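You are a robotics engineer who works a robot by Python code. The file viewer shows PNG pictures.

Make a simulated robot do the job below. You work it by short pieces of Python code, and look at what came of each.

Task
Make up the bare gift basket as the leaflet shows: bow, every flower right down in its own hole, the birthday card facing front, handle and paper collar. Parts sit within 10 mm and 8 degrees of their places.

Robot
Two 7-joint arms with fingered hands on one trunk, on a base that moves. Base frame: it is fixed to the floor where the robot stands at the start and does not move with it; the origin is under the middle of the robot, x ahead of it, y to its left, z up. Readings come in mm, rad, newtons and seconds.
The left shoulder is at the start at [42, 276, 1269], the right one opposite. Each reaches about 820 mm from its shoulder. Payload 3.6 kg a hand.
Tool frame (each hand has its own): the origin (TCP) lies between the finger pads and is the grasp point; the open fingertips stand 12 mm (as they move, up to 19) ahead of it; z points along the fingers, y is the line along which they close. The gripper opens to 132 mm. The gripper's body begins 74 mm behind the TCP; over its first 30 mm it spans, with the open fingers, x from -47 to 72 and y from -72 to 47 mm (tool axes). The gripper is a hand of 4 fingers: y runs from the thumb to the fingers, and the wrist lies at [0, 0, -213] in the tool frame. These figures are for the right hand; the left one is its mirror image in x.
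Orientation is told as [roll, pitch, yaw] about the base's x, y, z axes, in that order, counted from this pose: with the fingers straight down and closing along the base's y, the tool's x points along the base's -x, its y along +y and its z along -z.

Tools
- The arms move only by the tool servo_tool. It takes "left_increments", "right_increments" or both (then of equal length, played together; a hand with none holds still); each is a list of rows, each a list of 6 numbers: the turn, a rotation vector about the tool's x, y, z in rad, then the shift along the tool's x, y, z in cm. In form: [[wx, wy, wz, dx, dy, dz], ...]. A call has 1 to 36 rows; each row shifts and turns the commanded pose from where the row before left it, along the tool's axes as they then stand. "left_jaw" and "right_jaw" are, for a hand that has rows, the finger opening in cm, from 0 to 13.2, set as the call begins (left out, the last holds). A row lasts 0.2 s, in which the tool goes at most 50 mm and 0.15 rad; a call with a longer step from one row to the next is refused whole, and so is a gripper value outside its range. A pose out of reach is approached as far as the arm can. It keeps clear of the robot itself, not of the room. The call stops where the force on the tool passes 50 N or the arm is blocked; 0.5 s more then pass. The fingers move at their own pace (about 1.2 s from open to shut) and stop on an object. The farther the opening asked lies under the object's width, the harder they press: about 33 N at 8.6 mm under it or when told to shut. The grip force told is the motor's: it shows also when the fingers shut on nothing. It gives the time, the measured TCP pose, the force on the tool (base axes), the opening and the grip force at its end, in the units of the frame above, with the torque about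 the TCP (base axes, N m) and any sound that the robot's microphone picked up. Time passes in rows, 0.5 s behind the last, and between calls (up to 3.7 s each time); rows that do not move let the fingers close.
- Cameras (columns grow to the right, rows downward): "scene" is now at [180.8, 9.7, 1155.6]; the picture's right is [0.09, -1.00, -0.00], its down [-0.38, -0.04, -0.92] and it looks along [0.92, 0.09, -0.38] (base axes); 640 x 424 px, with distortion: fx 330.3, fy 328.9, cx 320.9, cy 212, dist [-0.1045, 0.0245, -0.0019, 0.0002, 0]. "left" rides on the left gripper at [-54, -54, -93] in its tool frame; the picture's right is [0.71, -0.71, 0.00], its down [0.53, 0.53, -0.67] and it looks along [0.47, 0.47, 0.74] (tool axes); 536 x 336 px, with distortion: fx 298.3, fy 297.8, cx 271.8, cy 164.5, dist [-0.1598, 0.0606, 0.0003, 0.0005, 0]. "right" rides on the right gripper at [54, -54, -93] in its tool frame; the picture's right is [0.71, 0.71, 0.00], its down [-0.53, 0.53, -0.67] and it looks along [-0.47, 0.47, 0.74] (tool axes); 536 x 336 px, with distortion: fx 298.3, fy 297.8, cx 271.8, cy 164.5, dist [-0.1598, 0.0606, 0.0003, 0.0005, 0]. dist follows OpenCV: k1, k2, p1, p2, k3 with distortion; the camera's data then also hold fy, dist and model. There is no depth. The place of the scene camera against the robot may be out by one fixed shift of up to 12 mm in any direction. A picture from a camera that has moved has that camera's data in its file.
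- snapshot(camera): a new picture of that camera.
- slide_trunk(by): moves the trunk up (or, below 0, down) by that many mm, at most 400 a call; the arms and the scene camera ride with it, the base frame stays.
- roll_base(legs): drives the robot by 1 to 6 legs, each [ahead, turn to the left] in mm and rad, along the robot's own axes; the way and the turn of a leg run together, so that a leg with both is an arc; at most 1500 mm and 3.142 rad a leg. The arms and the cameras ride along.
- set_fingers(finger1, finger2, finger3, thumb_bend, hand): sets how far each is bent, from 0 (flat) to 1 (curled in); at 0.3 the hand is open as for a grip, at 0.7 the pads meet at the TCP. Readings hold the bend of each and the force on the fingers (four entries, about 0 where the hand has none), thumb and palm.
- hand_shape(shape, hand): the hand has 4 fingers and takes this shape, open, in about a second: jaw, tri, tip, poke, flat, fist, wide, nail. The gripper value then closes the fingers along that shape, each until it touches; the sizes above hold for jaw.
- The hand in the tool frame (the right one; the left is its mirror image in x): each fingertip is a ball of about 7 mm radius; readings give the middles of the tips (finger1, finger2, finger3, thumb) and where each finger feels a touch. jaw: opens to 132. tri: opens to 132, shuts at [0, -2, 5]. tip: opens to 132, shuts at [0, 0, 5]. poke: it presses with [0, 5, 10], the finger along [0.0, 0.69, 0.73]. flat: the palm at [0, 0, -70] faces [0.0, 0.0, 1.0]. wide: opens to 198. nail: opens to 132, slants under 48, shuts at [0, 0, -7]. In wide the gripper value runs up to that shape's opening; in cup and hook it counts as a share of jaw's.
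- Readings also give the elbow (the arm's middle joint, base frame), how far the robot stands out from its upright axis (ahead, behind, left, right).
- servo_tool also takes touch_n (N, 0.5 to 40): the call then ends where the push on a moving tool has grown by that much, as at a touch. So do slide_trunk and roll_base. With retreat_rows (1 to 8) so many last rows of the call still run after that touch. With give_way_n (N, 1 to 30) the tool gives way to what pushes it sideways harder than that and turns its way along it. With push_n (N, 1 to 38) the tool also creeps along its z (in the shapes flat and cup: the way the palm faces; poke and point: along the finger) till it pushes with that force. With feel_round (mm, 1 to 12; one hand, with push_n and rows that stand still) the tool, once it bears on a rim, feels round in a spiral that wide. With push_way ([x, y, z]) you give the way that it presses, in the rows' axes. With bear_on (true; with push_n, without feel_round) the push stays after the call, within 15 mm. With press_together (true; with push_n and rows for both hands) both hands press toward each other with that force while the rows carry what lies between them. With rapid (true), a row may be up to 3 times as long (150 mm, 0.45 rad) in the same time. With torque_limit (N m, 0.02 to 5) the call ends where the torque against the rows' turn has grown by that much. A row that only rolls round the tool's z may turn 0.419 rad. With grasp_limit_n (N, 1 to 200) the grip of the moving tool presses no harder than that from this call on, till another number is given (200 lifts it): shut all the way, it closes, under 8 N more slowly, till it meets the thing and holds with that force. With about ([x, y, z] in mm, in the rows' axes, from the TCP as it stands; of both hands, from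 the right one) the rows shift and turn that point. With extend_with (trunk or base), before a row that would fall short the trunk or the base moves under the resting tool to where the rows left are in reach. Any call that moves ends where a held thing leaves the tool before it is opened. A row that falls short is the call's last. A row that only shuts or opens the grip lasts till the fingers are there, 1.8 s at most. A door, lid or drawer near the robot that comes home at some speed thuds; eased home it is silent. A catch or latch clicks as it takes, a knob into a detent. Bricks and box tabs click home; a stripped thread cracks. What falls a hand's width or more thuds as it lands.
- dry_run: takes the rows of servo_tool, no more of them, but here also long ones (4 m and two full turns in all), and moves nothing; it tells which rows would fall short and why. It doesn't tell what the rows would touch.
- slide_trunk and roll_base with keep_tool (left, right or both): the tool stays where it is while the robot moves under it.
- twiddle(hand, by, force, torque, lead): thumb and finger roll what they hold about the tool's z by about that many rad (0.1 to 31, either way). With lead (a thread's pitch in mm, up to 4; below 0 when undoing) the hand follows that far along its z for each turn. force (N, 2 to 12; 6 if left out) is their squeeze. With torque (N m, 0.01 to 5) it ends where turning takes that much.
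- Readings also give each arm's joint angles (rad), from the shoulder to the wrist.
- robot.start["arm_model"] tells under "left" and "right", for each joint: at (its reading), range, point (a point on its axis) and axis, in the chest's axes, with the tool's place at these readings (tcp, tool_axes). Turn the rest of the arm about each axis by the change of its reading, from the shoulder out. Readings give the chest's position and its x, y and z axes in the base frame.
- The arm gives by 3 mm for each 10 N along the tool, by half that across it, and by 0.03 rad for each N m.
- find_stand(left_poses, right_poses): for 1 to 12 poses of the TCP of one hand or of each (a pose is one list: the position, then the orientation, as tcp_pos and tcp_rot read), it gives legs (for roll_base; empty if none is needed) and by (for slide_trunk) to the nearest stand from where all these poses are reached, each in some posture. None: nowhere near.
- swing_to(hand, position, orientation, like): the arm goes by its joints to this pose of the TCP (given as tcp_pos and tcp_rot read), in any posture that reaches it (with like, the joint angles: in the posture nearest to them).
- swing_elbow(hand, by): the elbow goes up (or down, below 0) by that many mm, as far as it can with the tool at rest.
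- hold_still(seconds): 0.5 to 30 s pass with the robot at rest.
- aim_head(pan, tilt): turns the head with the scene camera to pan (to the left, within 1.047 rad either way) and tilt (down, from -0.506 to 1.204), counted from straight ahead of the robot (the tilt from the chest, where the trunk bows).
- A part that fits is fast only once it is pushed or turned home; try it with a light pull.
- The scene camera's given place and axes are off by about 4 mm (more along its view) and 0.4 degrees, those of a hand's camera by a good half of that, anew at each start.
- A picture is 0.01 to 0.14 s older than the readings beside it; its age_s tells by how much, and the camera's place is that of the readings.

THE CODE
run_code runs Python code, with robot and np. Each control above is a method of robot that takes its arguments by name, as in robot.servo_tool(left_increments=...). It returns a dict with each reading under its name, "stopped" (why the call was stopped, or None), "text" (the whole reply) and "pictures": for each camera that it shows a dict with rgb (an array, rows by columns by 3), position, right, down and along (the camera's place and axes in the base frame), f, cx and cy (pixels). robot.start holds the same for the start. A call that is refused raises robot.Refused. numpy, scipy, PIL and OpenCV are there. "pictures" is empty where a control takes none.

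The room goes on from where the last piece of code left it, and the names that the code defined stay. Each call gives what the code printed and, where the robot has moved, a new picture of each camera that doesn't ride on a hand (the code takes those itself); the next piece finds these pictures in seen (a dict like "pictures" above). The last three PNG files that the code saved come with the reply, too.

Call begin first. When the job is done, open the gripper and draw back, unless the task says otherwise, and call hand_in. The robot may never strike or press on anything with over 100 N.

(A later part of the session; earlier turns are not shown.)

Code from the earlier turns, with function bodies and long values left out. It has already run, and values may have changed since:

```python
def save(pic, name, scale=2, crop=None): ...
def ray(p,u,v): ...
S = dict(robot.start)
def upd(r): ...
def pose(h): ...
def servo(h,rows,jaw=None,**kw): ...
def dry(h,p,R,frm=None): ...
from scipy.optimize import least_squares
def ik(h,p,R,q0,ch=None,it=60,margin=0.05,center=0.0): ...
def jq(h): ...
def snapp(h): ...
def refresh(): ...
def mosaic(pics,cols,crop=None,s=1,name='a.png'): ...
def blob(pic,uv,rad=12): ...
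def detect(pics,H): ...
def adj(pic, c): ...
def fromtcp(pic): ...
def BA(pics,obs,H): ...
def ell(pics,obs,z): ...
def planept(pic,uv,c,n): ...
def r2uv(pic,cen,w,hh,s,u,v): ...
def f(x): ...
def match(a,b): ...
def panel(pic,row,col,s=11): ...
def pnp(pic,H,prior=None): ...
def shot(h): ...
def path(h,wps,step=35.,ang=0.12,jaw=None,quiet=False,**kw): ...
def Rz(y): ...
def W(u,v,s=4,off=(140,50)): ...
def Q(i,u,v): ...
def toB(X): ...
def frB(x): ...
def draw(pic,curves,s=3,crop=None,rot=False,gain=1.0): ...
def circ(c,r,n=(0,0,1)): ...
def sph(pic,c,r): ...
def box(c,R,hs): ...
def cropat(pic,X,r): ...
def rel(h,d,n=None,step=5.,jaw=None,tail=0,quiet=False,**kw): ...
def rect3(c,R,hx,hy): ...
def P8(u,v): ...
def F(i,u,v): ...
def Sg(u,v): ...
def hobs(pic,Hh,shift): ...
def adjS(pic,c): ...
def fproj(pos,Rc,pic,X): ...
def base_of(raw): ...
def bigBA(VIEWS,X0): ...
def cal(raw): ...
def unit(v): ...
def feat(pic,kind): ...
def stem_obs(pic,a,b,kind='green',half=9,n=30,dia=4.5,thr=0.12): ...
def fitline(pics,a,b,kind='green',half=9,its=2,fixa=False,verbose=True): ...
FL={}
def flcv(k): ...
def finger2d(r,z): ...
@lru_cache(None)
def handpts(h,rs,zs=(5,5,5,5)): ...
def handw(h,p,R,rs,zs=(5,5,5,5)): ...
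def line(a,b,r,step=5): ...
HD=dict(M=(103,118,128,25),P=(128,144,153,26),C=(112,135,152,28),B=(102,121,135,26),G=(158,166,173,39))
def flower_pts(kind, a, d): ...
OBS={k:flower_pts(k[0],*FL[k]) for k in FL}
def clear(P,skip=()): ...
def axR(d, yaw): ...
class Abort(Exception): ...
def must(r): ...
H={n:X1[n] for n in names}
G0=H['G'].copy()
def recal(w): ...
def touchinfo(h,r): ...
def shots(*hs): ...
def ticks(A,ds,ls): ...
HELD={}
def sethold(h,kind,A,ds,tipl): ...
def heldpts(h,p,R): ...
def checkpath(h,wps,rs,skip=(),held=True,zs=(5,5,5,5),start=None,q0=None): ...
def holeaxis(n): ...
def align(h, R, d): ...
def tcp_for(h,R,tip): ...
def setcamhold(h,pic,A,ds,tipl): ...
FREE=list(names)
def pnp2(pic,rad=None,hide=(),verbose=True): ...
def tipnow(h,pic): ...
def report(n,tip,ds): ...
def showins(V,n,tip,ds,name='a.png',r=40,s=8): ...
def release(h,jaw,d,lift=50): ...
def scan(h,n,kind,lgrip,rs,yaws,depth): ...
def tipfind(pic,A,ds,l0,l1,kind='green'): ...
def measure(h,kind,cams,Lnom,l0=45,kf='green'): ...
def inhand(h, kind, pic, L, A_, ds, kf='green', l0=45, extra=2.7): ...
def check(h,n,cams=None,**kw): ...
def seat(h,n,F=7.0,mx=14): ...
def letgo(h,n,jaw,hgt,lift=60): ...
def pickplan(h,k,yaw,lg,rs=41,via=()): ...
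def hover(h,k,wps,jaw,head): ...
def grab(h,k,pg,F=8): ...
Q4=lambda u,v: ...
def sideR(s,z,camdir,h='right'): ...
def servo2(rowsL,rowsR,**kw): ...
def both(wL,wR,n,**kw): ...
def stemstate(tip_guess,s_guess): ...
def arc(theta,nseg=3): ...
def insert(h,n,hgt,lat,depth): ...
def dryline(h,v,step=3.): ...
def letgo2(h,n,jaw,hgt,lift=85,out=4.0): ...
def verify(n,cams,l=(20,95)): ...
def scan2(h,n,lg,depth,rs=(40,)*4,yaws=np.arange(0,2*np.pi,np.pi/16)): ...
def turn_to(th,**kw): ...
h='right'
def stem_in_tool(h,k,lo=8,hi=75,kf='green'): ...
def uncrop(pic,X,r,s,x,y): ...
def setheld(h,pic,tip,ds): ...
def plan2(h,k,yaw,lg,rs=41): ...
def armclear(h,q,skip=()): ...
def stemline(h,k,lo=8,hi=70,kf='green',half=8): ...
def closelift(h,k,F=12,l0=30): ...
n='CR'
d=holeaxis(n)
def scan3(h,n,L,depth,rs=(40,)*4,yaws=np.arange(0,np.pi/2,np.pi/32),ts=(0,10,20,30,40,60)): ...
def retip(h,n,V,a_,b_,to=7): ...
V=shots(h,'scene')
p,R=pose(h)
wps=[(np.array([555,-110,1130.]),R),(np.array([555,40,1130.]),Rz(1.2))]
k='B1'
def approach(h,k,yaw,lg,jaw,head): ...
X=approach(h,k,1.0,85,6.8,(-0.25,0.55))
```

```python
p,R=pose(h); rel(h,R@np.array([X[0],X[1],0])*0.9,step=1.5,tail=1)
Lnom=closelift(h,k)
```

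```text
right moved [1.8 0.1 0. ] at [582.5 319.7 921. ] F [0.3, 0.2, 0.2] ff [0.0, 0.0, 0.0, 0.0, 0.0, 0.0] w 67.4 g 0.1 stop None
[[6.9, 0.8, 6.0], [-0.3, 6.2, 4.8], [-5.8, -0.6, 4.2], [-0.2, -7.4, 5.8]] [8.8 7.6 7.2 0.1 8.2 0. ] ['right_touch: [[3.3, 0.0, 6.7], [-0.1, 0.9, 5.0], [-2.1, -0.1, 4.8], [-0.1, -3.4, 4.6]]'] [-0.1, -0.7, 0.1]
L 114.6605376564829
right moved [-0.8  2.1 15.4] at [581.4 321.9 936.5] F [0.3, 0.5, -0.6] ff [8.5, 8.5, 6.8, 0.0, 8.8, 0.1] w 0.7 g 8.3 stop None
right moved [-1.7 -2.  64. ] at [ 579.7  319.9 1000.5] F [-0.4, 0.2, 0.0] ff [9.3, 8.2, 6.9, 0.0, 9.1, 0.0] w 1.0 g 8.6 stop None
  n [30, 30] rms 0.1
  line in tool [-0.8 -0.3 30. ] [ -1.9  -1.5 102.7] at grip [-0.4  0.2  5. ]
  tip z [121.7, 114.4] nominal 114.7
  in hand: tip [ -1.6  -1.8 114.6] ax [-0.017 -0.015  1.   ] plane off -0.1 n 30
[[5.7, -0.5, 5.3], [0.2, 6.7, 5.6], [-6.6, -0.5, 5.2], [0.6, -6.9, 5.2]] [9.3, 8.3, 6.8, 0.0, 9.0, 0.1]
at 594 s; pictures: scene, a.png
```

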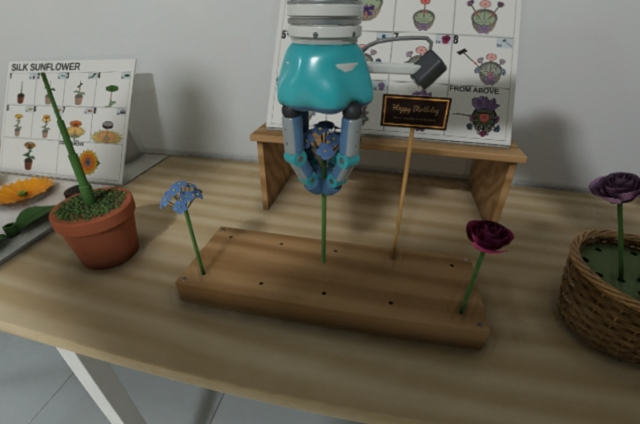

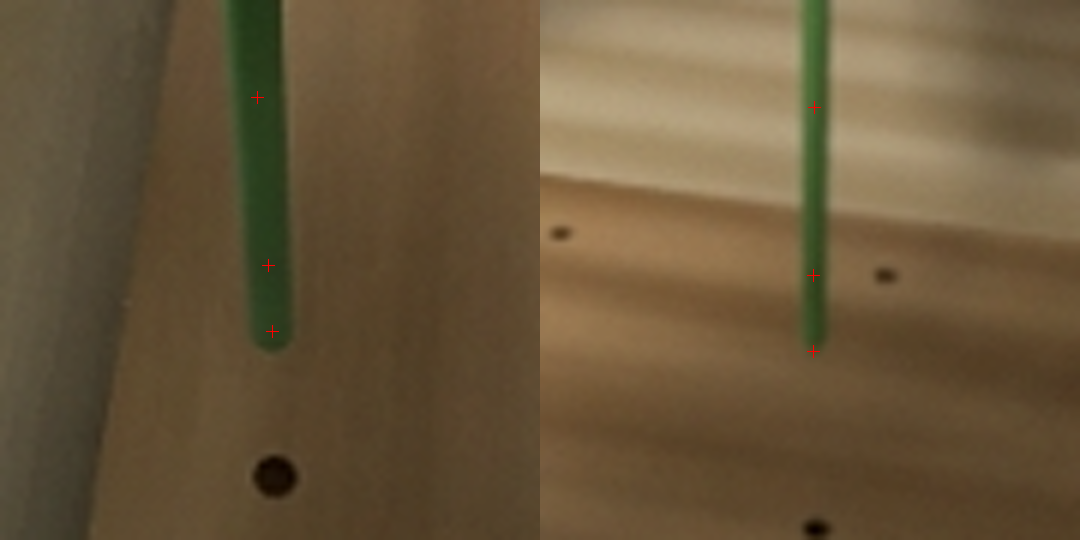

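```python
p,R=pose(h); must(path(h,[(p+[-10,0,120],R),(np.array([560,300,1125.]),Rz(1.2))],step=25))
turn_to(0.14)
n='BL'; d=holeaxis(n); yaw=0.86; Rn=align(h,axR(d,yaw),d); pre=tcp_for(h,Rn,H[n]+d*20); fin=tcp_for(h,Rn,H[n]-d*45)
p,R=pose(h)
wps=[(pre+d*40+[0,0,60],Rn),(pre+d*30,Rn),(pre,Rn)]
res=checkpath(h,wps+[(fin,Rn)],(7,)*4)
r=dry(h,[w[0] for w in wps]+[fin+(-d)*8],[w[1] for w in wps]+[Rn])
```

```text
right at [ 560.4  298.9 1127.2] err [ 0.4 -1.1  2.2] angerr 0.42 F [-1.2, 0.3, -0.2] w 0.6 stop None q [ 1.57  0.73 -1.15  1.71 -1.44  1.69  2.24]
base [130.3, 178.4, 0.149] None R [580.0, 138.0, 1126.2] L [437.4, 571.6, 1287.4]
   [ 563.   53. 1074.] (9.3, 'pCL') ikerr 0.0 jm 0.08 q [ 1.63  0.69 -1.5   2.06 -1.82  1.93  2.53] wrist [ 475.  152. 1241.]
   [ 567.   49. 1006.] (11.2, 'rim') ikerr 0.0 jm 0.09 q [ 1.52  0.64 -1.61  2.02 -1.97  1.85  2.56] wrist [ 479.  147. 1173.]
   [580.  35. 983.] (1.6, 'rim') ikerr 0.0 jm 0.18 q [ 1.48  0.66 -1.65  1.99 -2.03  1.8   2.53] wrist [ 492.  134. 1150.]
   [608.   5. 933.] (1.6, 'rim') ikerr 0.0 jm 0.23 q [ 1.4   0.7  -1.73  1.89 -2.16  1.67  2.46] wrist [ 520.  104. 1100.]
every row is in reach
right fingertips at the last pose, as now bent (base frame): [[611.0, -6.0, 922.0], [611.0, 2.0, 918.0], [619.0, 4.0, 922.0], [619.0, -4.0, 926.0]]
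at 598 s; pictures: scene
```

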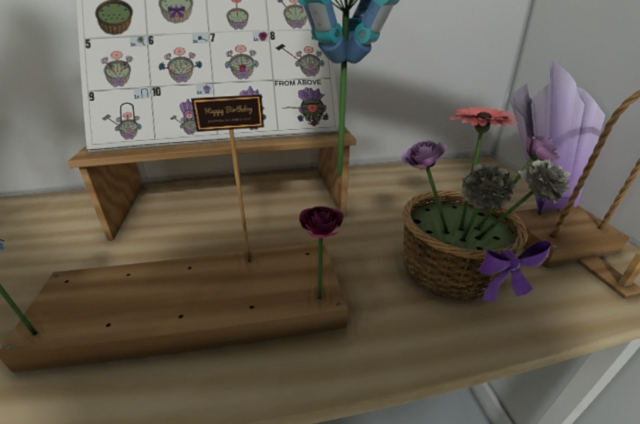

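```python
wps=[(pre+d*65+[0,10,50],Rn),(pre+d*35,Rn),(pre+d*8,Rn)]
res=checkpath(h,wps,(7,)*4)
must(path(h,wps[:2],step=22)); must(path(h,wps[2:],step=8))
upd(robot.aim_head(pan=-0.5,tilt=0.6))
V,hgt,lat=check(h,n)
```

```text
[ 552.   75. 1084.] (25.0, 'pPL') ikerr 0.0 jm 0.06 q [ 1.67  0.62 -1.49  2.04 -1.77  1.95  2.57] wrist [ 464.  174. 1250.]
   [ 565.   51. 1010.] (15.6, 'rim') ikerr 0.0 jm 0.08 q [ 1.54  0.64 -1.61  2.02 -1.95  1.85  2.57] wrist [ 477.  150. 1177.]
   [577.  39. 989.] (1.6, 'rim') ikerr 0.0 jm 0.18 q [ 1.51  0.66 -1.65  2.   -2.01  1.8   2.54] wrist [ 489.  137. 1156.]
right at [ 564.6   49.3 1010.3] err [-0.2 -1.8  0. ] angerr 0.13 F [-0.2, -0.2, -0.4] w 1.3 stop None q [ 1.75  0.61 -1.82  2.04 -1.82  1.65  2.65]
right at [576.2  40.6 987.6] err [-0.3  1.9 -1.7] angerr 0.13 F [-0.2, 0.1, 0.0] w 0.9 stop None q [ 1.69  0.61 -1.87  1.99 -1.89  1.6   2.63]
  pnp right ['K', 'HL', 'OL'] rms px 0.12 shift [-0.2 -3.   0. ]
  pnp scene ['BR'] rms px 0.05 shift [-1.  -1.9  0.3]
tip above hole 26.1 lateral [-0.9 -1.2  0.2] angle err 0.2
   scene sees stem off by [-0.4 -2.1  1. ] first/last -3.6 -2.2 25
at 604 s; pictures: scene, a.png
```

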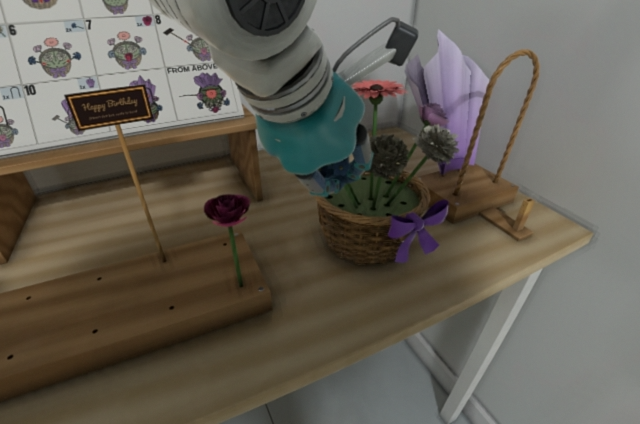

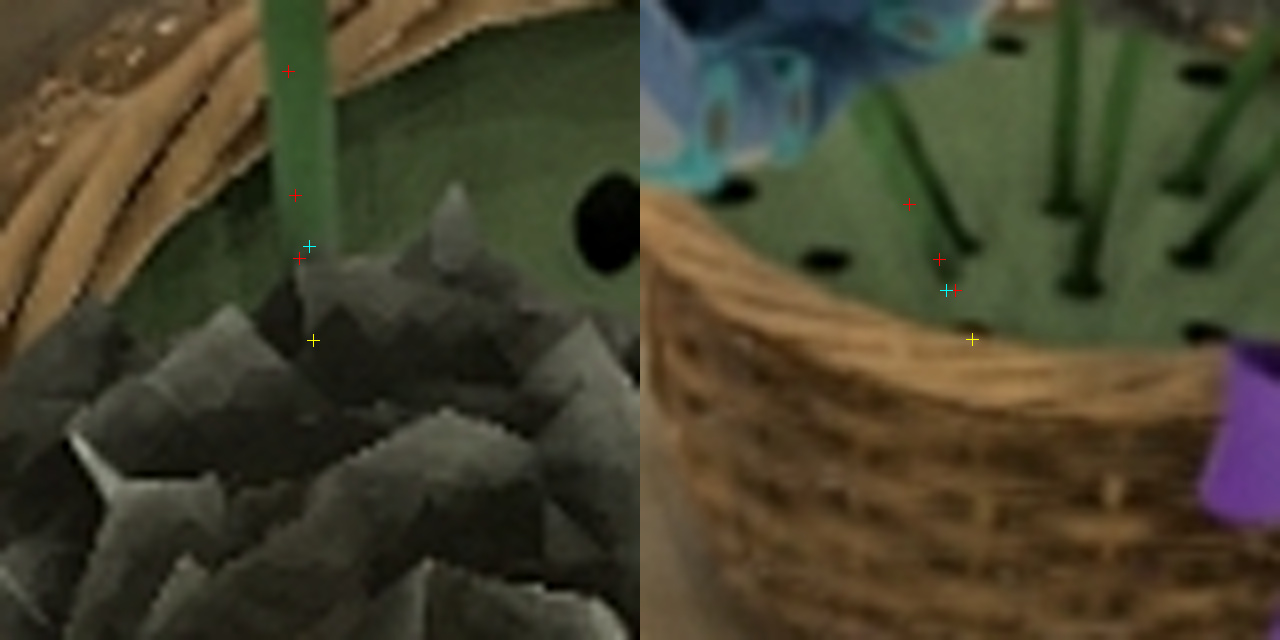

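```python
def tipfit(h,n,V,handpts_,scenept,L,scenepts=()):
    d=holeaxis(n); c0=H[n]+d*8; p,R=pose(h); g=p+R@HELD[h]['grip']
    t0,ds0=tipnow(h,V[0]); e1=unit(np.cross(ds0,[1,0,0])); e2=np.cross(ds0,e1)
    hr=[ray(V[0],*uncrop(V[0],c0,40,8,*x)) for x in handpts_]; sr=ray(V[1],*uncrop(V[1],c0,40,8,scenept[0]-640,scenept[1]))
    sr2=[ray(V[1],*uncrop(V[1],c0,40,8,x[0]-640,x[1])) for x in scenepts]
    g0=t0-ds0*(L-5)
    def f(x):
        T=t0+e1*x[0]+e2*x[1]+ds0*x[2]; ds=unit(T-g0); r=[((o-T)@unit(np.cross(D_,ds)))/0.3 for o,D_ in hr]+[((o-T)@unit(np.cross(D_,ds)))/0.6 for o,D_ in sr2]
        v=T-sr[0]; r+=list((v-sr[1]*(v@sr[1]))/0.7); return np.r_[r,x[2]/1.5,x[:2]/4]
    s=least_squares(f,np.zeros(3)); T=t0+e1*s.x[0]+e2*s.x[1]+ds0*s.x[2]; print('shift',(T-t0).round(1),'res',s.fun.round(1)); return T,unit(T-g0)
T,ds=tipfit(h,n,V,[(296,20),(303,130),(309,230)],(950,276),Lnom,[(893,170)])
report(n,T,ds); setheld(h,V[0],T,ds)
p,R=pose(h); must(rel(h,H[n]+d*6-T,step=3,touch_n=2.5,tail=1))
V,hgt,lat=check(h,n)
```

```text
shift [0.6 0.3 1.8] res [-0.4  0.   0.6  0.  -0.7 -0.4 -0.7 -0.8  0.2 -0.3]
tip above hole 27.3 lateral [ 0.3 -1.5  1. ] angle err 0.9
  in hand: tip [ -2.1  -3.1 113.4] ax [-0.022 -0.027  0.999]
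right moved [ 10.9  -8.8 -16.5] at [587.1  31.8 971.3] F [0.9, -0.1, -0.9] ff [8.1, 8.3, 6.9, 0.0, 8.8, 0.0] w 1.1 g 8.3 stop None
  pnp right ['HL', 'OL'] rms px 0.11 shift [-0.7 -2.1 -0.7]
  pnp scene ['BR'] rms px 0.05 shift [-1.  -1.9  0.3]
tip above hole 6.2 lateral [1.3 0.5 0.4] angle err 0.9
   scene sees stem off by [-0.7 -4.6  2.4] first/last 0.2 -4.9 16
at 607 s; pictures: scene, a.png
```

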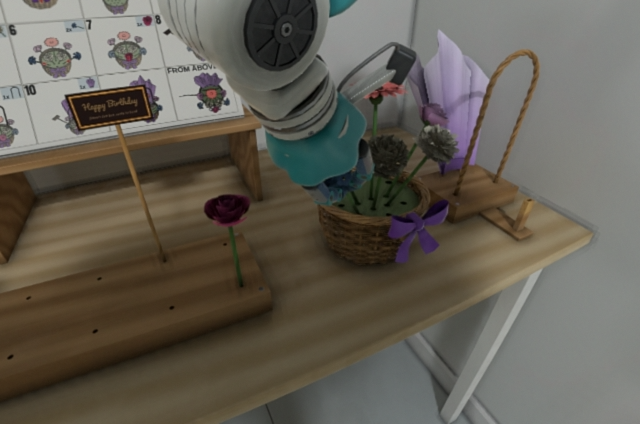

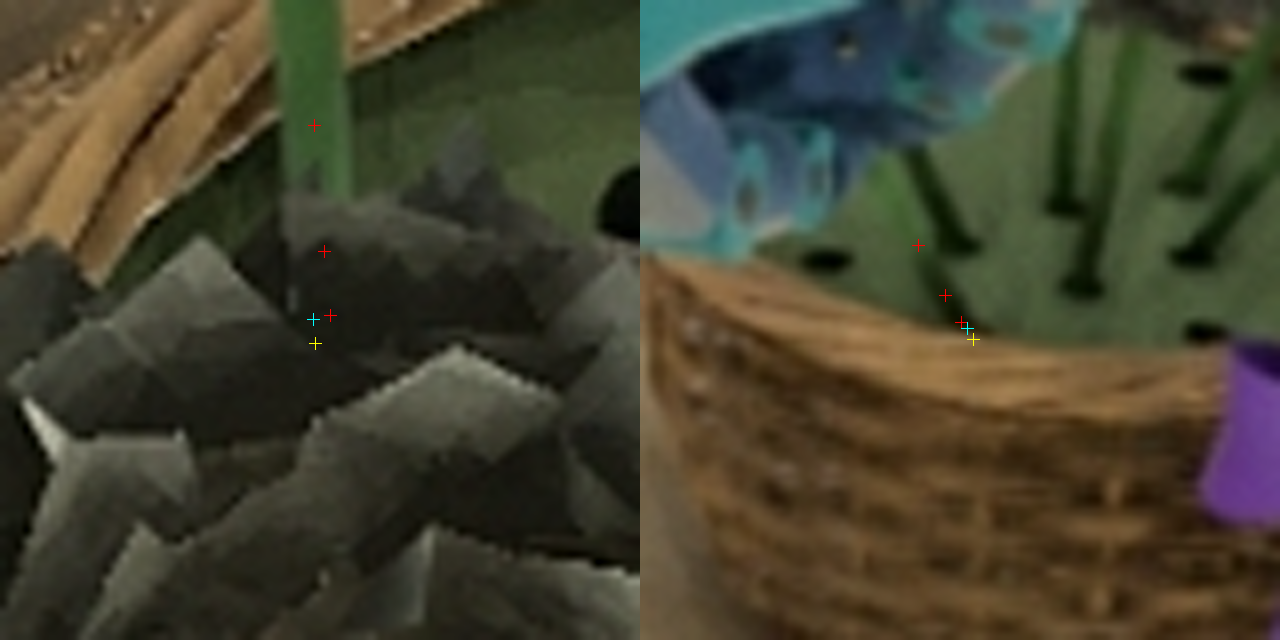

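```python
assert dryline(h,-d*(hgt+54))
rel(h,-lat,step=2,tail=1); FREE.remove(n)
r=rel(h,-d*(hgt+45+8),step=2.5,touch_n=2.5)
V,hgt,lat=check(h,n,name='b.png',r=60,s=6); print(S[h+'_fingertips'],touchinfo(h,r))
```

```text
every row is in reach
right moved [-1.6  2.  -1.3] at [585.5  33.8 970.1] F [-1.1, -0.2, -0.3] ff [8.1, 8.4, 7.0, 0.1, 8.7, 0.0] w 1.4 g 8.3 stop None
right moved [ 19.9 -23.1 -37.2] at [605.4  10.7 932.9] F [1.7, -1.3, -0.2] ff [9.6, 10.7, 8.8, 0.0, 11.1, 0.0] w 1.9 g 10.4 stop stopped in row 21 (right hand): the force on the tool changed by as much as was asked; the commanded pose now lies on the row's line, as far along as the tool got
no holes
  pnp scene ['BR'] rms px 0.05 shift [-1.  -1.9  0.3]
tip above hole -40.2 lateral [ 1.   2.8 -1.1] angle err 1.0
   scene sees stem off by [ 0.3  2.3 -1.2] first/last -4.2 3.3 11
[[5.6, 0.5, 5.0], [-0.4, 5.3, 4.9], [-6.6, -0.5, 5.2], [0.6, -6.9, 5.2]] ['right_touch: [[2.4, 0.4, 4.7], [-0.2, 1.3, 5.4], [-3.1, -0.1, 5.0], [0.2, -3.1, 4.7]]']
at 613 s; pictures: scene, b.png
```

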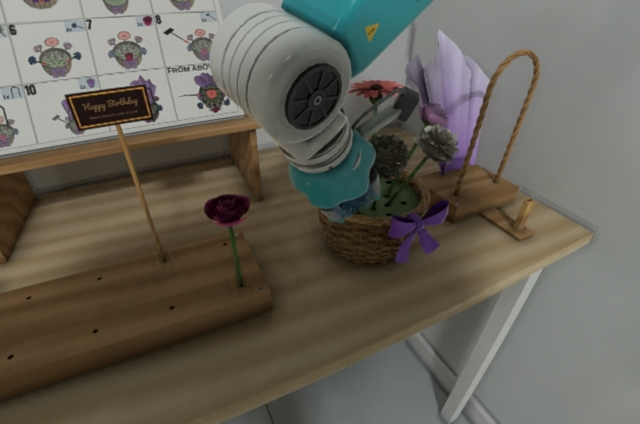

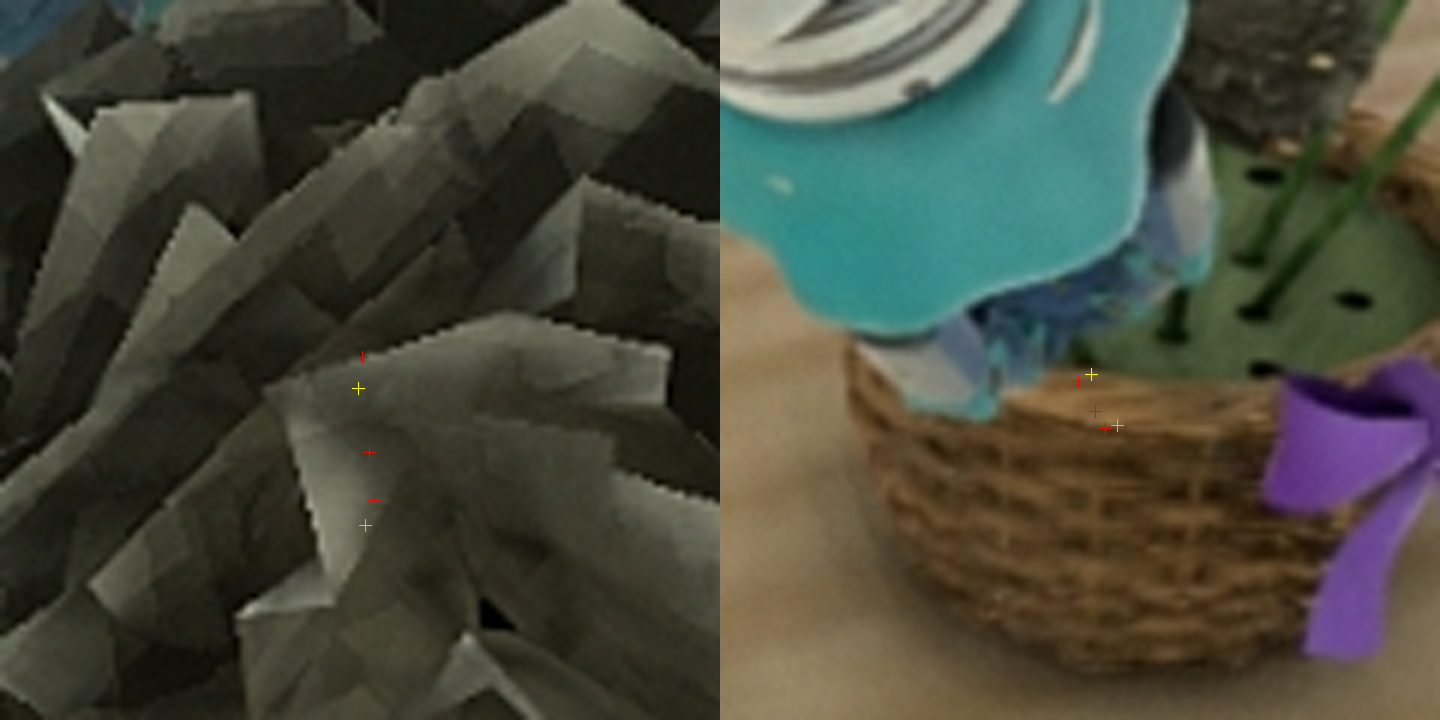

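```python
p,R=pose(h); P=handw(h,p,R,(7,)*4)
for o_ in ('pCL','pPL','rim','M','pG'):
    O_=OBS[o_]; D_=np.linalg.norm(P[:,None,:3]-O_[None,:,:3],axis=2)-P[:,None,3]-O_[None,:,3]; i=np.unravel_index(D_.argmin(),D_.shape)[0]; print(o_,D_.min().round(1),(R.T@(P[i,:3]-p)).round(),P[i,3])
r=upd(robot.hold_still(seconds=1.5)); print([l for l in r['text'].split('\n') if l.startswith('right') and ('force' in l or 'torque' in l)])
r=rel(h,-d*9,step=1.0,touch_n=5)
r=upd(robot.hold_still(seconds=1.5)); print([l for l in r['text'].split('\n') if l.startswith('right') and ('force' in l or 'torque' in l)])
print('advance',(pose(h)[0]-p)@-d)
V=shots(h,'scene'); save(draw(V[0],[],2,None,gain=1.4,rot=True),'a.png')
```

```text
pCL 10.8 [ -0. -36. -35.] 8.5
pPL 13.3 [ -0. -36. -43.] 8.5
rim 20.5 [-0.  7.  5.] 8.5
M 47.8 [-19.  19. -88.] 16.0
pG 72.8 [ -0. -36. -35.] 8.5
['right_wrist_force: [0.8, -0.3, 1.0]', 'right_mean force: [1.31, -0.1, 0.44]', 'right_ft_torque: [-0.02, -0.07, -0.04]', 'right_grasp_force: 8.8', 'right_finger forces: [7.8, 8.5, 7.4, 0.0, 9.2, 0.0]']
right moved [ 3.2 -1.9 -1. ] at [607.1   7.7 931.8] F [0.4, 1.3, 3.1] ff [11.6, 11.5, 11.4, 0.1, 12.7, 0.0] w 1.4 g 12.4 stop stopped in row 6 (right hand): the force on the tool changed by as much as was asked; the commanded pose now lies on the row's line, as far along as the tool got
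['right_wrist_force: [0.3, 0.3, 3.6]', 'right_mean force: [0.31, 1.3, 2.5]', 'right_ft_torque: [-0.05, -0.08, 0.0]', 'right_grasp_force: 12.3', 'right_finger forces: [11.6, 11.8, 11.4, 0.0, 13.2, 0.0]']
advance 2.903181511779257
at 618 s; pictures: scene
```

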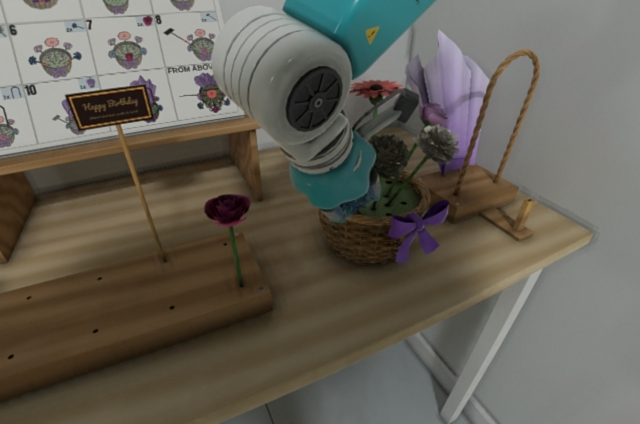

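```python
letgo2(h,n,6.4,-45,out=2.0)
must(rel(h,d*30,step=10))
V=shots(h,'scene')
mosaic([draw(V[0],[],2,None,gain=1.4,rot=True)],1,None,1,'a.png'); save(draw(V[1],[],2,cropat(V[1],G0+[0,0,60],110),gain=1.3),'b.png')
```

```text
open 63.5 [0.0, 0.0, 0.0, 0.0, 0.0, 0.0] None
right moved [-37.7  40.   64.4] at [567.2  49.9 993.5] F [0.3, -0.5, -0.2] ff [0.1, 0.0, 0.1, 0.0, 0.0, 0.0] w 63.5 g 0.0 stop None
right moved [-14.7  14.1  23.9] at [ 552.5   64.  1017.4] F [-0.2, 0.3, 0.4] ff [0.0, 0.0, 0.0, 0.0, 0.0, 0.1] w 63.5 g 0.1 stop None
at 628 s; pictures: scene, a.png, b.png
```

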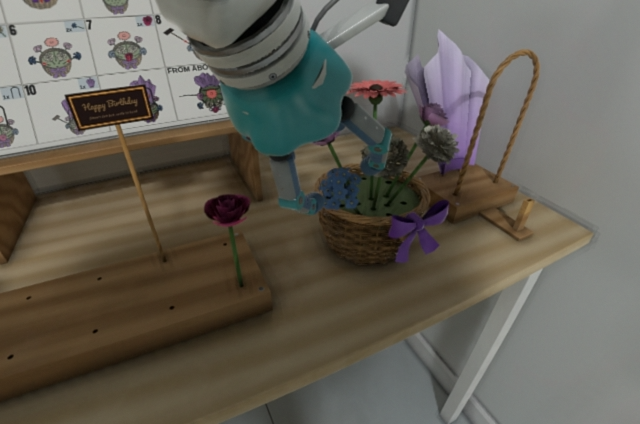

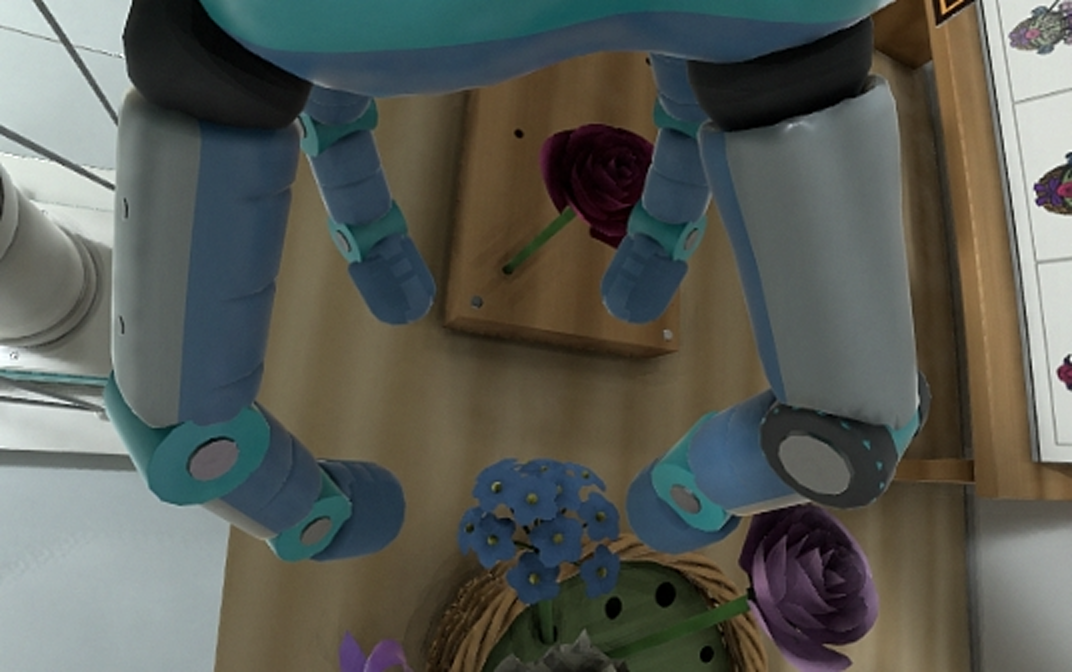

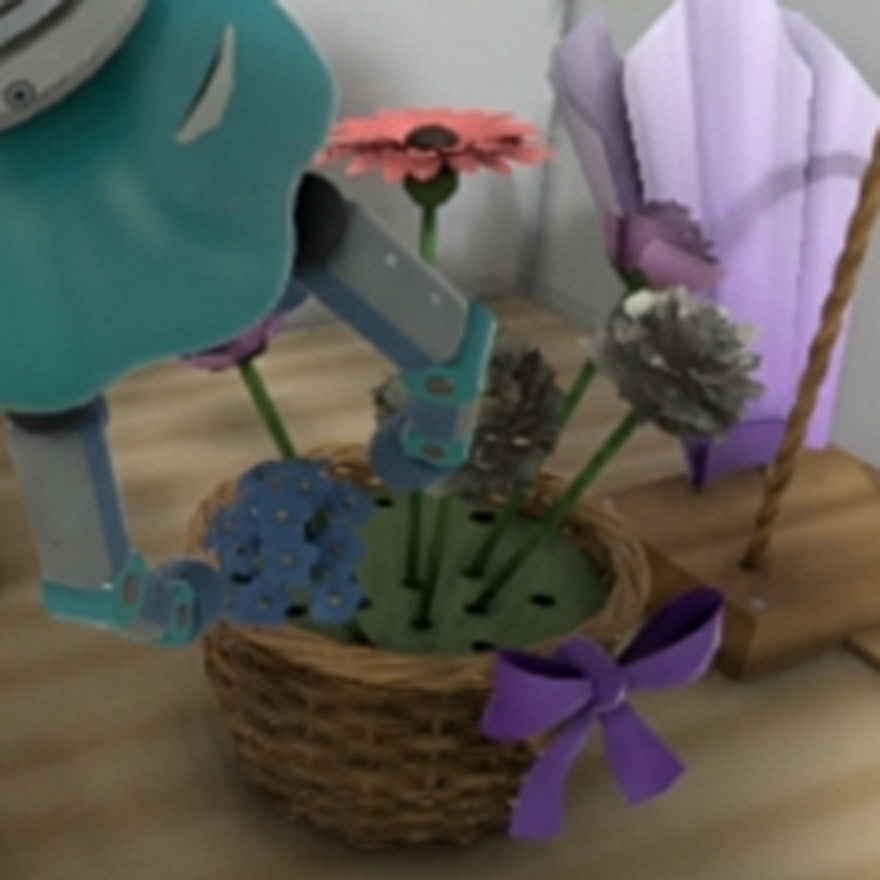

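```python
p,R=pose(h); wps=[(p+[-5,0,50],R),(np.array([555,60,1130.]),Rz(1.2))]
checkpath(h,wps,(39,)*4); must(path(h,wps,step=25))
turn_to(0.82)
k='B2'; X=approach(h,k,1.5,85,6.8,(-0.2,0.5))
```

```text
[ 548.   64. 1067.] (64.4, 'pPL') ikerr 0.0 jm 0.26 q [ 1.81  0.63 -1.7   2.07 -1.71  1.74  2.64] wrist [ 460.  163. 1234.]
   [ 555.   60. 1130.] (95.6, 'pPL') ikerr 0.0 jm 0.31 q [ 1.71  1.04 -1.4   1.97 -1.29  1.48  1.78] wrist [ 555.   60. 1343.]
right at [ 555.5   59.4 1132.6] err [ 0.5 -0.6  2.6] angerr 0.31 F [-0.2, 0.1, -0.1] w 63.5 stop None q [ 1.71  1.04 -1.4   1.96 -1.28  1.48  1.78]
base [150.0, 157.3, 0.8] None R [558.2, 322.0, 1131.2] L [154.9, 659.5, 1287.0]
   [ 564.  487. 1106.] (101.3, 'K') ikerr 0.0 jm 0.51 q [ 1.75  0.51 -1.48  1.2  -1.32  1.5   1.89] wrist [ 559.  487. 1319.]
   [566. 487. 994.] (122.0, 'pot') ikerr 0.0 jm 0.53 q [ 1.58  0.44 -1.56  1.19 -1.44  1.33  1.9 ] wrist [ 561.  487. 1207.]
   [568. 487. 921.] (92.6, 'pot') ikerr 0.0 jm 0.7 q [ 1.47  0.37 -1.61  1.09 -1.5   1.23  1.87] wrist [ 563.  487. 1134.]
((95.7, 'K'), array([ 595.,  214., 1224.]))
right at [ 563.   486.4 1106.6] err [-1.  -0.7  0.7] angerr 0.28 F [0.3, 0.4, 0.5] w 66.6 stop None q [ 1.74  0.52 -1.47  1.22 -1.33  1.51  1.9 ]
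right at [568.8 488.1 992.6] err [ 2.8  0.8 -1.3] angerr 0.31 F [0.6, 0.8, -0.5] w 66.6 stop None q [ 1.58  0.45 -1.56  1.19 -1.45  1.33  1.91]
  n [28, 30] rms 0.16
[567.956 487.971 835.974] [-0.027  0.005  1.   ]
head off axis [-4.8  0.2 -0.1]
right moved [-3.5  1.4  1.4] at [565.1 489.5 994.2] F [0.6, -0.7, -0.8] ff [0.1, 0.0, 0.1, 0.1, 0.1, 0.0] w 66.6 g 0.0 stop None
right moved [ -0.5  -0.4 -75. ] at [564.6 489.1 919.2] F [-0.4, 1.0, -0.5] ff [0.0, 0.0, 0.0, 0.0, 0.0, 0.0] w 66.6 g 0.1 stop None
  n [30, 30] rms 0.06
  stem at tip level [ 0.1 -1.5  5. ] tips centre [0.6 0.5 5. ] lean [-0.041  0.001  0.999] foot [1.5 0.8 0. ]
at 645 s; pictures: scene, a.png, b.png
```

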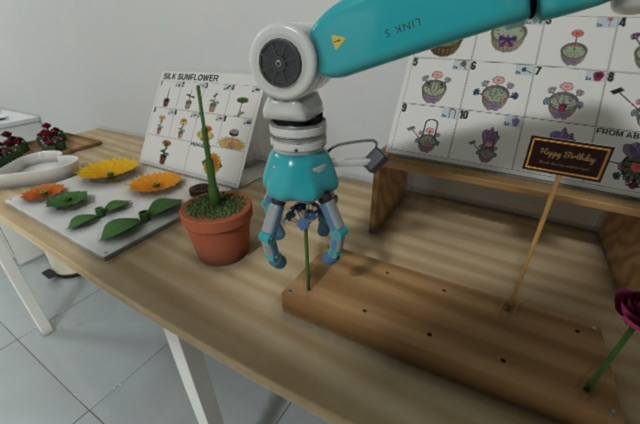

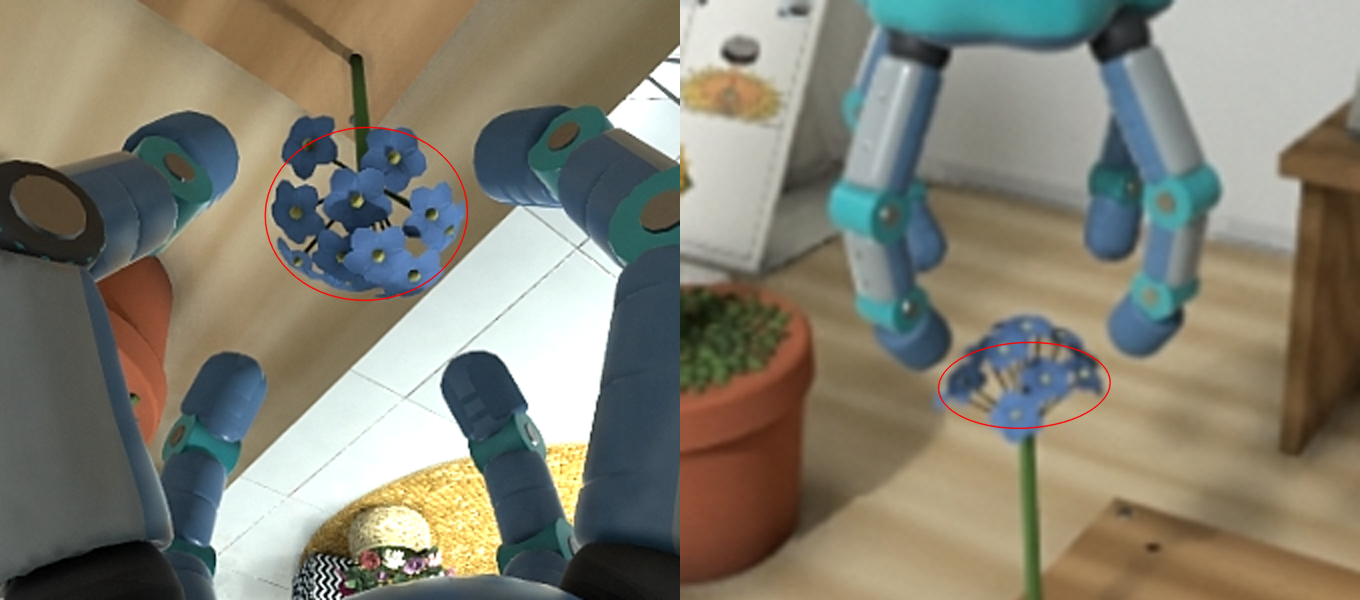

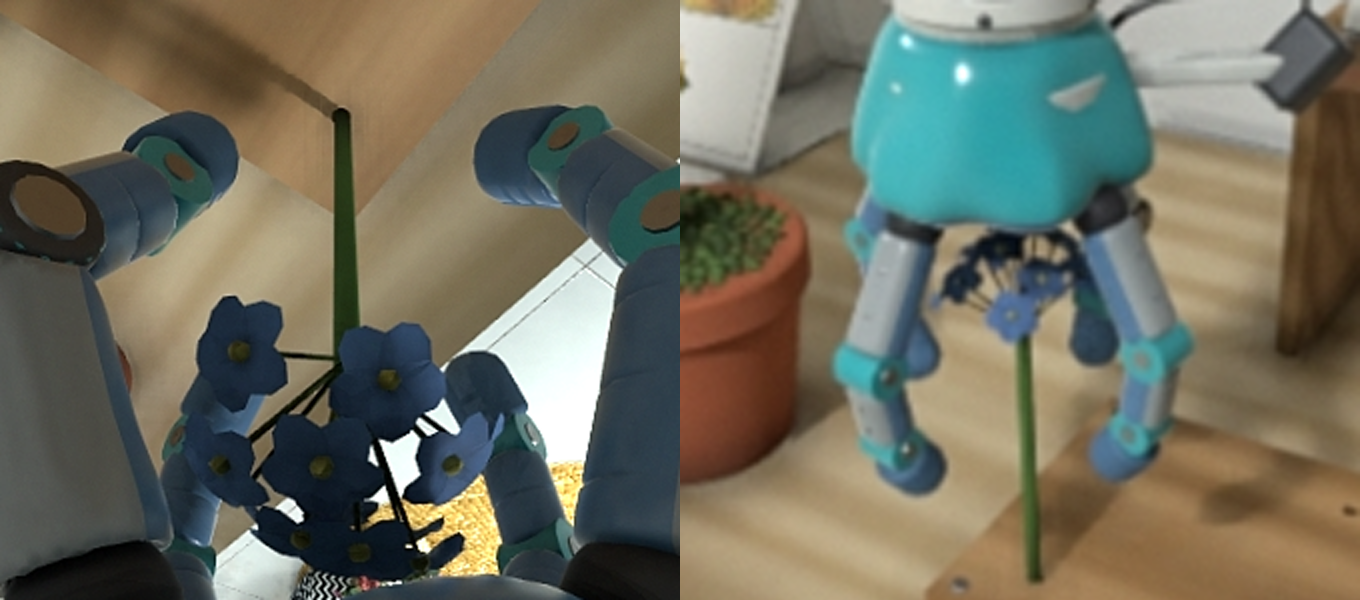

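```python
p,R=pose(h); rel(h,R@np.array([X[0]-0.2,X[1],0])*0.9+[0,0,1],step=1.5,tail=1)
Lnom=closelift(h,k)
```

```text
right moved [0.2 0.3 1.2] at [564.8 489.3 920.6] F [-1.2, -0.1, 0.3] ff [0.0, 0.0, 0.0, 0.0, 0.1, 0.1] w 66.6 g 0.1 stop None
[[6.0, 0.2, 4.5], [0.3, 3.6, 4.0], [-6.4, -0.4, 5.6], [0.1, -10.3, 3.2]] [8.1 5.9 7.6 0.  7.5 0. ] ['right_touch: [[1.8, -1.4, 5.5], [0.1, 0.8, 3.6], [-2.6, -0.9, 4.6], [-0.2, -5.7, 4.4]]'] [0.5, -0.6, -0.6]
Traceback (most recent call last):
  File "code139", line 2, in <module>
    Lnom=closelift(h,k)
  File "code122", line 4, in closelift
    if min(ff[[0,1,2,4]])<5 or np.abs(np.mean(S[h+'_fingertips'],0)[:2]).max()>1.2: raise Abort('grip not central')
                                                                                    ^^^^^^^^^^^^^^^^^^^^^^^^^^^^^^^
Abort: grip not central
at 650 s; pictures: scene
```

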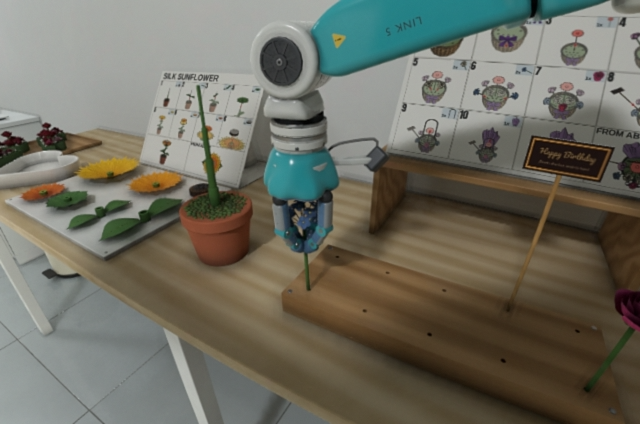

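```python
servo(h,[[0]*6]*5,1.8); p,R=pose(h)
rel(h,R@np.array([-0.3,-2.8,0]),step=1.5,tail=1)
Lnom=closelift(h,k)
```

```text
right moved [ 3.3 -0.3  0.1] at [567.9 489.1 920.6] F [0.2, -0.5, 0.8] ff [0.0, 0.0, 0.0, 0.1, 0.0, 0.0] w 17.5 g 0.0 stop None
[[6.1, -0.1, 4.9], [0.9, 6.9, 4.5], [-6.4, 0.3, 4.9], [-0.6, -6.1, 5.0]] [11.6 11.2 12.2  0.  11.7  0. ] ['right_touch: [[3.3, -0.3, 4.9], [-0.7, 3.6, 5.0], [-2.0, -0.5, 5.2], [-0.7, -2.0, 5.1]]'] [0.7, -0.8, 0.6]
L 114.30640026153296
right moved [-1.  -0.7 15.1] at [566.7 488.5 935.6] F [-0.2, 0.5, 0.4] ff [11.5, 11.1, 12.2, 0.0, 11.6, 0.1] w 0.1 g 11.8 stop None
right moved [ 0.4  0.6 64.2] at [567.1 489.1 999.8] F [-0.7, 0.4, -0.4] ff [11.4, 11.2, 12.2, 0.0, 11.7, 0.0] w 0.1 g 11.8 stop None
  n [30, 30] rms 0.09
  line in tool [-0.9  2.5 30. ] [  0.7   2.  102.3] at grip [-1.4  2.7  5. ]
  tip z [123.1, 113.6] nominal 114.3
  in hand: tip [  2.6   0.8 114.3] ax [ 0.016 -0.002  1.   ] plane off 1.1 n 30
[[6.1, -0.1, 4.9], [0.9, 6.9, 4.5], [-6.4, 0.3, 4.9], [-0.6, -6.1, 5.0]] [11.5, 11.2, 12.3, 0.0, 11.6, 0.1]
at 660 s; pictures: scene, a.png
```

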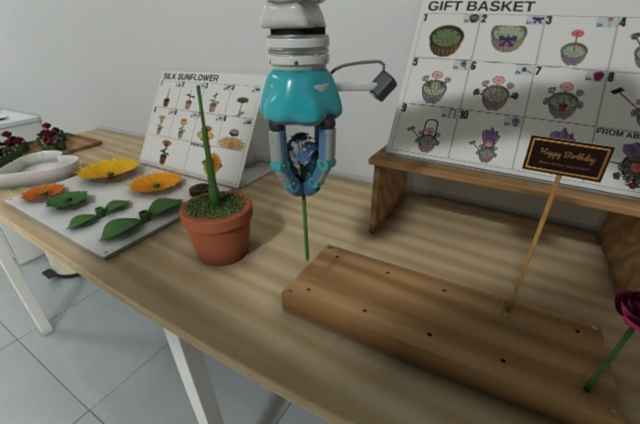

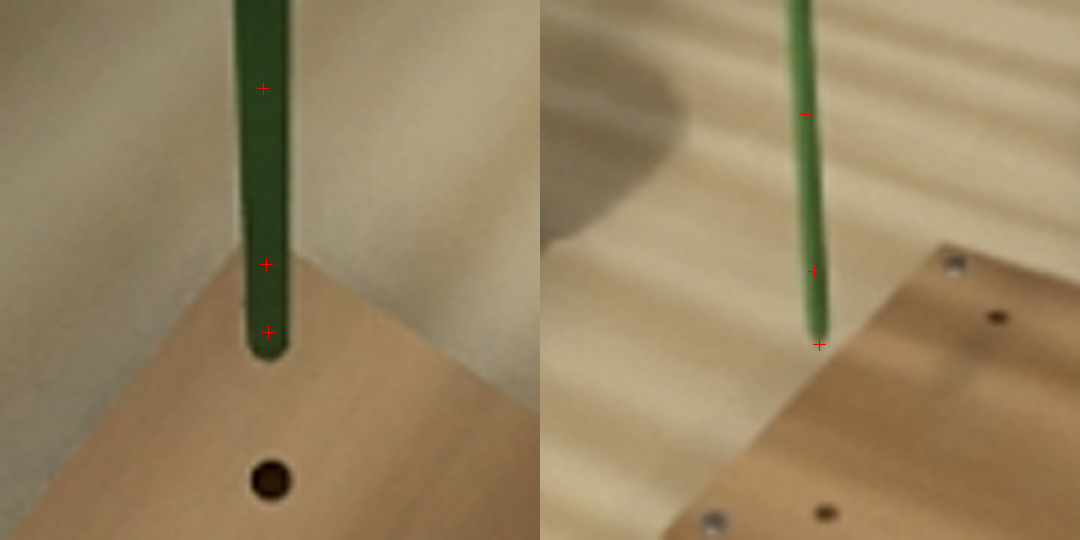

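```python
p,R=pose(h); must(path(h,[(p+[0,0,110],R),(np.array([560,330,1135.]),Rz(1.6))],step=25))
turn_to(0.14)
n='BR'; d=holeaxis(n); p,R=pose(h)
def los(c,X,skip=()):
    P=line(c+unit(X-c)*5,X+unit(c-X)*3,0.1); return clear(P,skip)
for yaw in (0.88,2.45):
    Rn=align(h,axR(d,yaw),d); pre=tcp_for(h,Rn,H[n]+d*20); fin=tcp_for(h,Rn,H[n]-d*45)
    wps=[(p+[-30,-20,25],R),(np.array([560,-190,1150.]),Rn),(pre+d*60,Rn),(pre,Rn)]
    res=checkpath(h,wps+[(fin,Rn)],(7,)*4); print(' line of sight',los(pre+Rn@[54,-54,-93],H[n]),los(pre-d*14+Rn@[54,-54,-93],H[n]),'open',[clear(handw(h,fin+d*t,Rn,(39,)*4)) for t in (0,20,40,60)])
    r=dry(h,[w[0] for w in wps]+[fin+(-d)*8],[w[1] for w in wps]+[Rn])
```

```text
right at [ 561.4  329.3 1135.2] err [ 1.4 -0.7  0.2] angerr 0.21 F [-0.9, 0.8, -0.5] w 0.1 stop None q [ 1.74  1.02 -1.42  1.93 -1.27  1.48  2.02]
base [143.6, 189.7, 0.141] None R [578.7, 72.0, 1134.0] L [458.6, 579.0, 1287.1]
   [ 549.   52. 1159.] (65.9, 'pBL') ikerr 0.0 jm 0.46 q [ 1.77  1.12 -1.39  2.05 -1.22  1.51  2.05] wrist [ 548.   52. 1372.]
   [ 560. -190. 1150.] (37.9, 'pCL') ikerr 0.0 jm 0.24 q [ 1.43  2.15 -1.56  2.11 -0.76  0.85  0.79] wrist [ 486. -306. 1313.]
   [ 581. -207. 1030.] (4.1, 'pCR') ikerr 0.0 jm 0.41 q [ 1.31  1.95 -1.83  1.98 -0.62  0.56  0.42] wrist [ 507. -323. 1193.]
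   [ 601. -175.  983.] (1.5, 'rim') ikerr 0.0 jm 0.54 q [ 1.26  1.78 -1.87  1.95 -0.6   0.4   0.41] wrist [ 527. -291. 1146.]
   [ 623. -141.  933.] (1.5, 'rim') ikerr 0.0 jm 0.58 q [ 1.19  1.59 -1.87  1.87 -0.56  0.26  0.38] wrist [ 549. -256. 1096.]
 line of sight (-2.8, 'rim') (-3.3, 'rim') open [(3.5, 'pPR'), (4.4, 'pPR'), (6.2, 'pPR'), (11.9, 'pCR')]
every row is in reach
right fingertips at the last pose, as now bent (base frame): [[623.0, -139.0, 918.0], [621.0, -131.0, 923.0], [630.0, -131.0, 926.0], [631.0, -139.0, 922.0]]
   [ 549.   52. 1159.] (65.9, 'pBL') ikerr 0.0 jm 0.46 q [ 1.77  1.12 -1.39  2.05 -1.22  1.51  2.05] wrist [ 548.   52. 1372.]
   [ 560. -190. 1150.] (34.8, 'pCL') ikerr 0.0 jm 0.15 q [ 1.47  2.14 -1.59  2.09 -0.78  0.89 -0.77] wrist [ 491. -305. 1315.]
   [ 579. -206. 1030.] (4.7, 'pCR') ikerr 0.0 jm 0.42 q [ 1.34  1.95 -1.85  1.98 -0.65  0.59 -1.11] wrist [ 510. -321. 1195.]
   [ 600. -174.  983.] (1.5, 'rim') ikerr 0.0 jm 0.54 q [ 1.29  1.78 -1.89  1.95 -0.63  0.42 -1.12] wrist [ 530. -289. 1149.]
   [ 622. -139.  933.] (1.5, 'rim') ikerr 0.0 jm 0.58 q [ 1.21  1.58 -1.89  1.87 -0.59  0.28 -1.14] wrist [ 552. -255. 1098.]
 line of sight (10.3, 'rim') (9.8, 'pPR') open [(4.5, 'pPR'), (5.4, 'pPR'), (6.6, 'pCR'), (11.0, 'pCR')]
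every row is in reach
right fingertips at the last pose, as now bent (base frame): [[631.0, -138.0, 922.0], [622.0, -138.0, 919.0], [620.0, -130.0, 923.0], [628.0, -130.0, 927.0]]
at 666 s; pictures: scene
```

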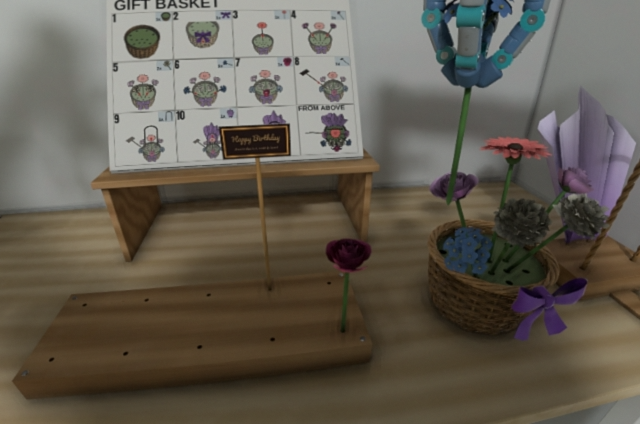

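```python
def only(*ks): return [k_ for k_ in OBS if k_ not in ks]
wps=[(p+[-30,-20,25],R),(np.array([545,-215,1145.]),Rn),(pre+d*85,Rn),(pre+d*50,Rn),(pre,Rn)]
res=checkpath(h,wps,(7,)*4); res2=checkpath(h,wps+[(fin,Rn)],(7,)*4,skip=only('handle','collar'))
if min(x[0] for x in res2)>15 and min(x[0] for x in res[:4])>8:
    must(path(h,wps[:4],step=22)); must(path(h,wps[4:],step=8))
    upd(robot.aim_head(pan=-0.7,tilt=0.55))
    V,hgt,lat=check(h,n); print(S['right_elbow'])
```

```text
[ 549.   52. 1159.] (65.9, 'pBL') ikerr 0.0 jm 0.46 q [ 1.77  1.12 -1.39  2.05 -1.22  1.51  2.05] wrist [ 548.   52. 1372.]
   [ 545. -215. 1145.] (34.7, 'pCL') ikerr 0.0 jm 0.13 q [ 1.52  2.2  -1.67  2.07 -0.76  0.93 -0.86] wrist [ 476. -330. 1310.]
   [ 571. -219. 1049.] (21.7, 'pCR') ikerr 0.0 jm 0.38 q [ 1.44  2.01 -1.91  1.98 -0.67  0.67 -1.1 ] wrist [ 502. -334. 1214.]
   [ 583. -201. 1022.] (29.3, 'rim') ikerr 0.0 jm 0.53 q [ 1.42  1.92 -1.95  1.97 -0.65  0.56 -1.12] wrist [ 513. -316. 1187.]
   [ 600. -174.  983.] (1.5, 'rim') ikerr 0.0 jm 0.54 q [ 1.36  1.77 -1.98  1.94 -0.6   0.41 -1.15] wrist [ 530. -289. 1149.]
   [ 549.   52. 1159.] (305.0, 'handle') ikerr 0.0 jm 0.46 q [ 1.77  1.12 -1.39  2.05 -1.22  1.51  2.05] wrist [ 548.   52. 1372.]
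   [ 545. -215. 1145.] (131.2, 'handle') ikerr 0.0 jm 0.13 q [ 1.52  2.2  -1.67  2.07 -0.76  0.93 -0.86] wrist [ 476. -330. 1310.]
   [ 571. -219. 1049.] (84.2, 'handle') ikerr 0.0 jm 0.38 q [ 1.44  2.01 -1.91  1.98 -0.67  0.67 -1.1 ] wrist [ 502. -334. 1214.]
   [ 583. -201. 1022.] (64.9, 'handle') ikerr 0.0 jm 0.53 q [ 1.42  1.92 -1.95  1.97 -0.65  0.56 -1.12] wrist [ 513. -316. 1187.]
   [ 600. -174.  983.] (45.4, 'handle') ikerr 0.0 jm 0.54 q [ 1.36  1.77 -1.98  1.94 -0.6   0.41 -1.15] wrist [ 530. -289. 1149.]
   [ 622. -139.  933.] (31.6, 'handle') ikerr 0.0 jm 0.58 q [ 1.26  1.57 -1.95  1.86 -0.53  0.27 -1.2 ] wrist [ 552. -255. 1098.]
right at [ 581.9 -202.7 1024. ] err [-0.9 -2.1  1.8] angerr 0.34 F [-0.1, -0.1, -0.2] w 0.1 stop None q [ 1.37  1.93 -1.89  1.98 -0.66  0.56 -1.1 ]
right at [ 599.1 -174.6  981.2] err [-0.7 -0.6 -2.3] angerr 0.11 F [-0.8, 0.9, -0.3] w 0.1 stop None q [ 1.3   1.78 -1.91  1.96 -0.63  0.41 -1.12]
  pnp right ['M', 'BR'] rms px 0.15 shift [-1.7 -2.3 -0.2]
  pnp scene ['BR'] rms px 0.05 shift [-1.  -1.7  0.3]
tip above hole 21.0 lateral [-2.5 -1.6 -2.2] angle err 0.1
   scene sees stem off by [0.4 0.2 0.3] first/last 0.6 0.6 30
[316.7, -374.5, 1330.0]
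at 675 s; pictures: scene, a.png
```

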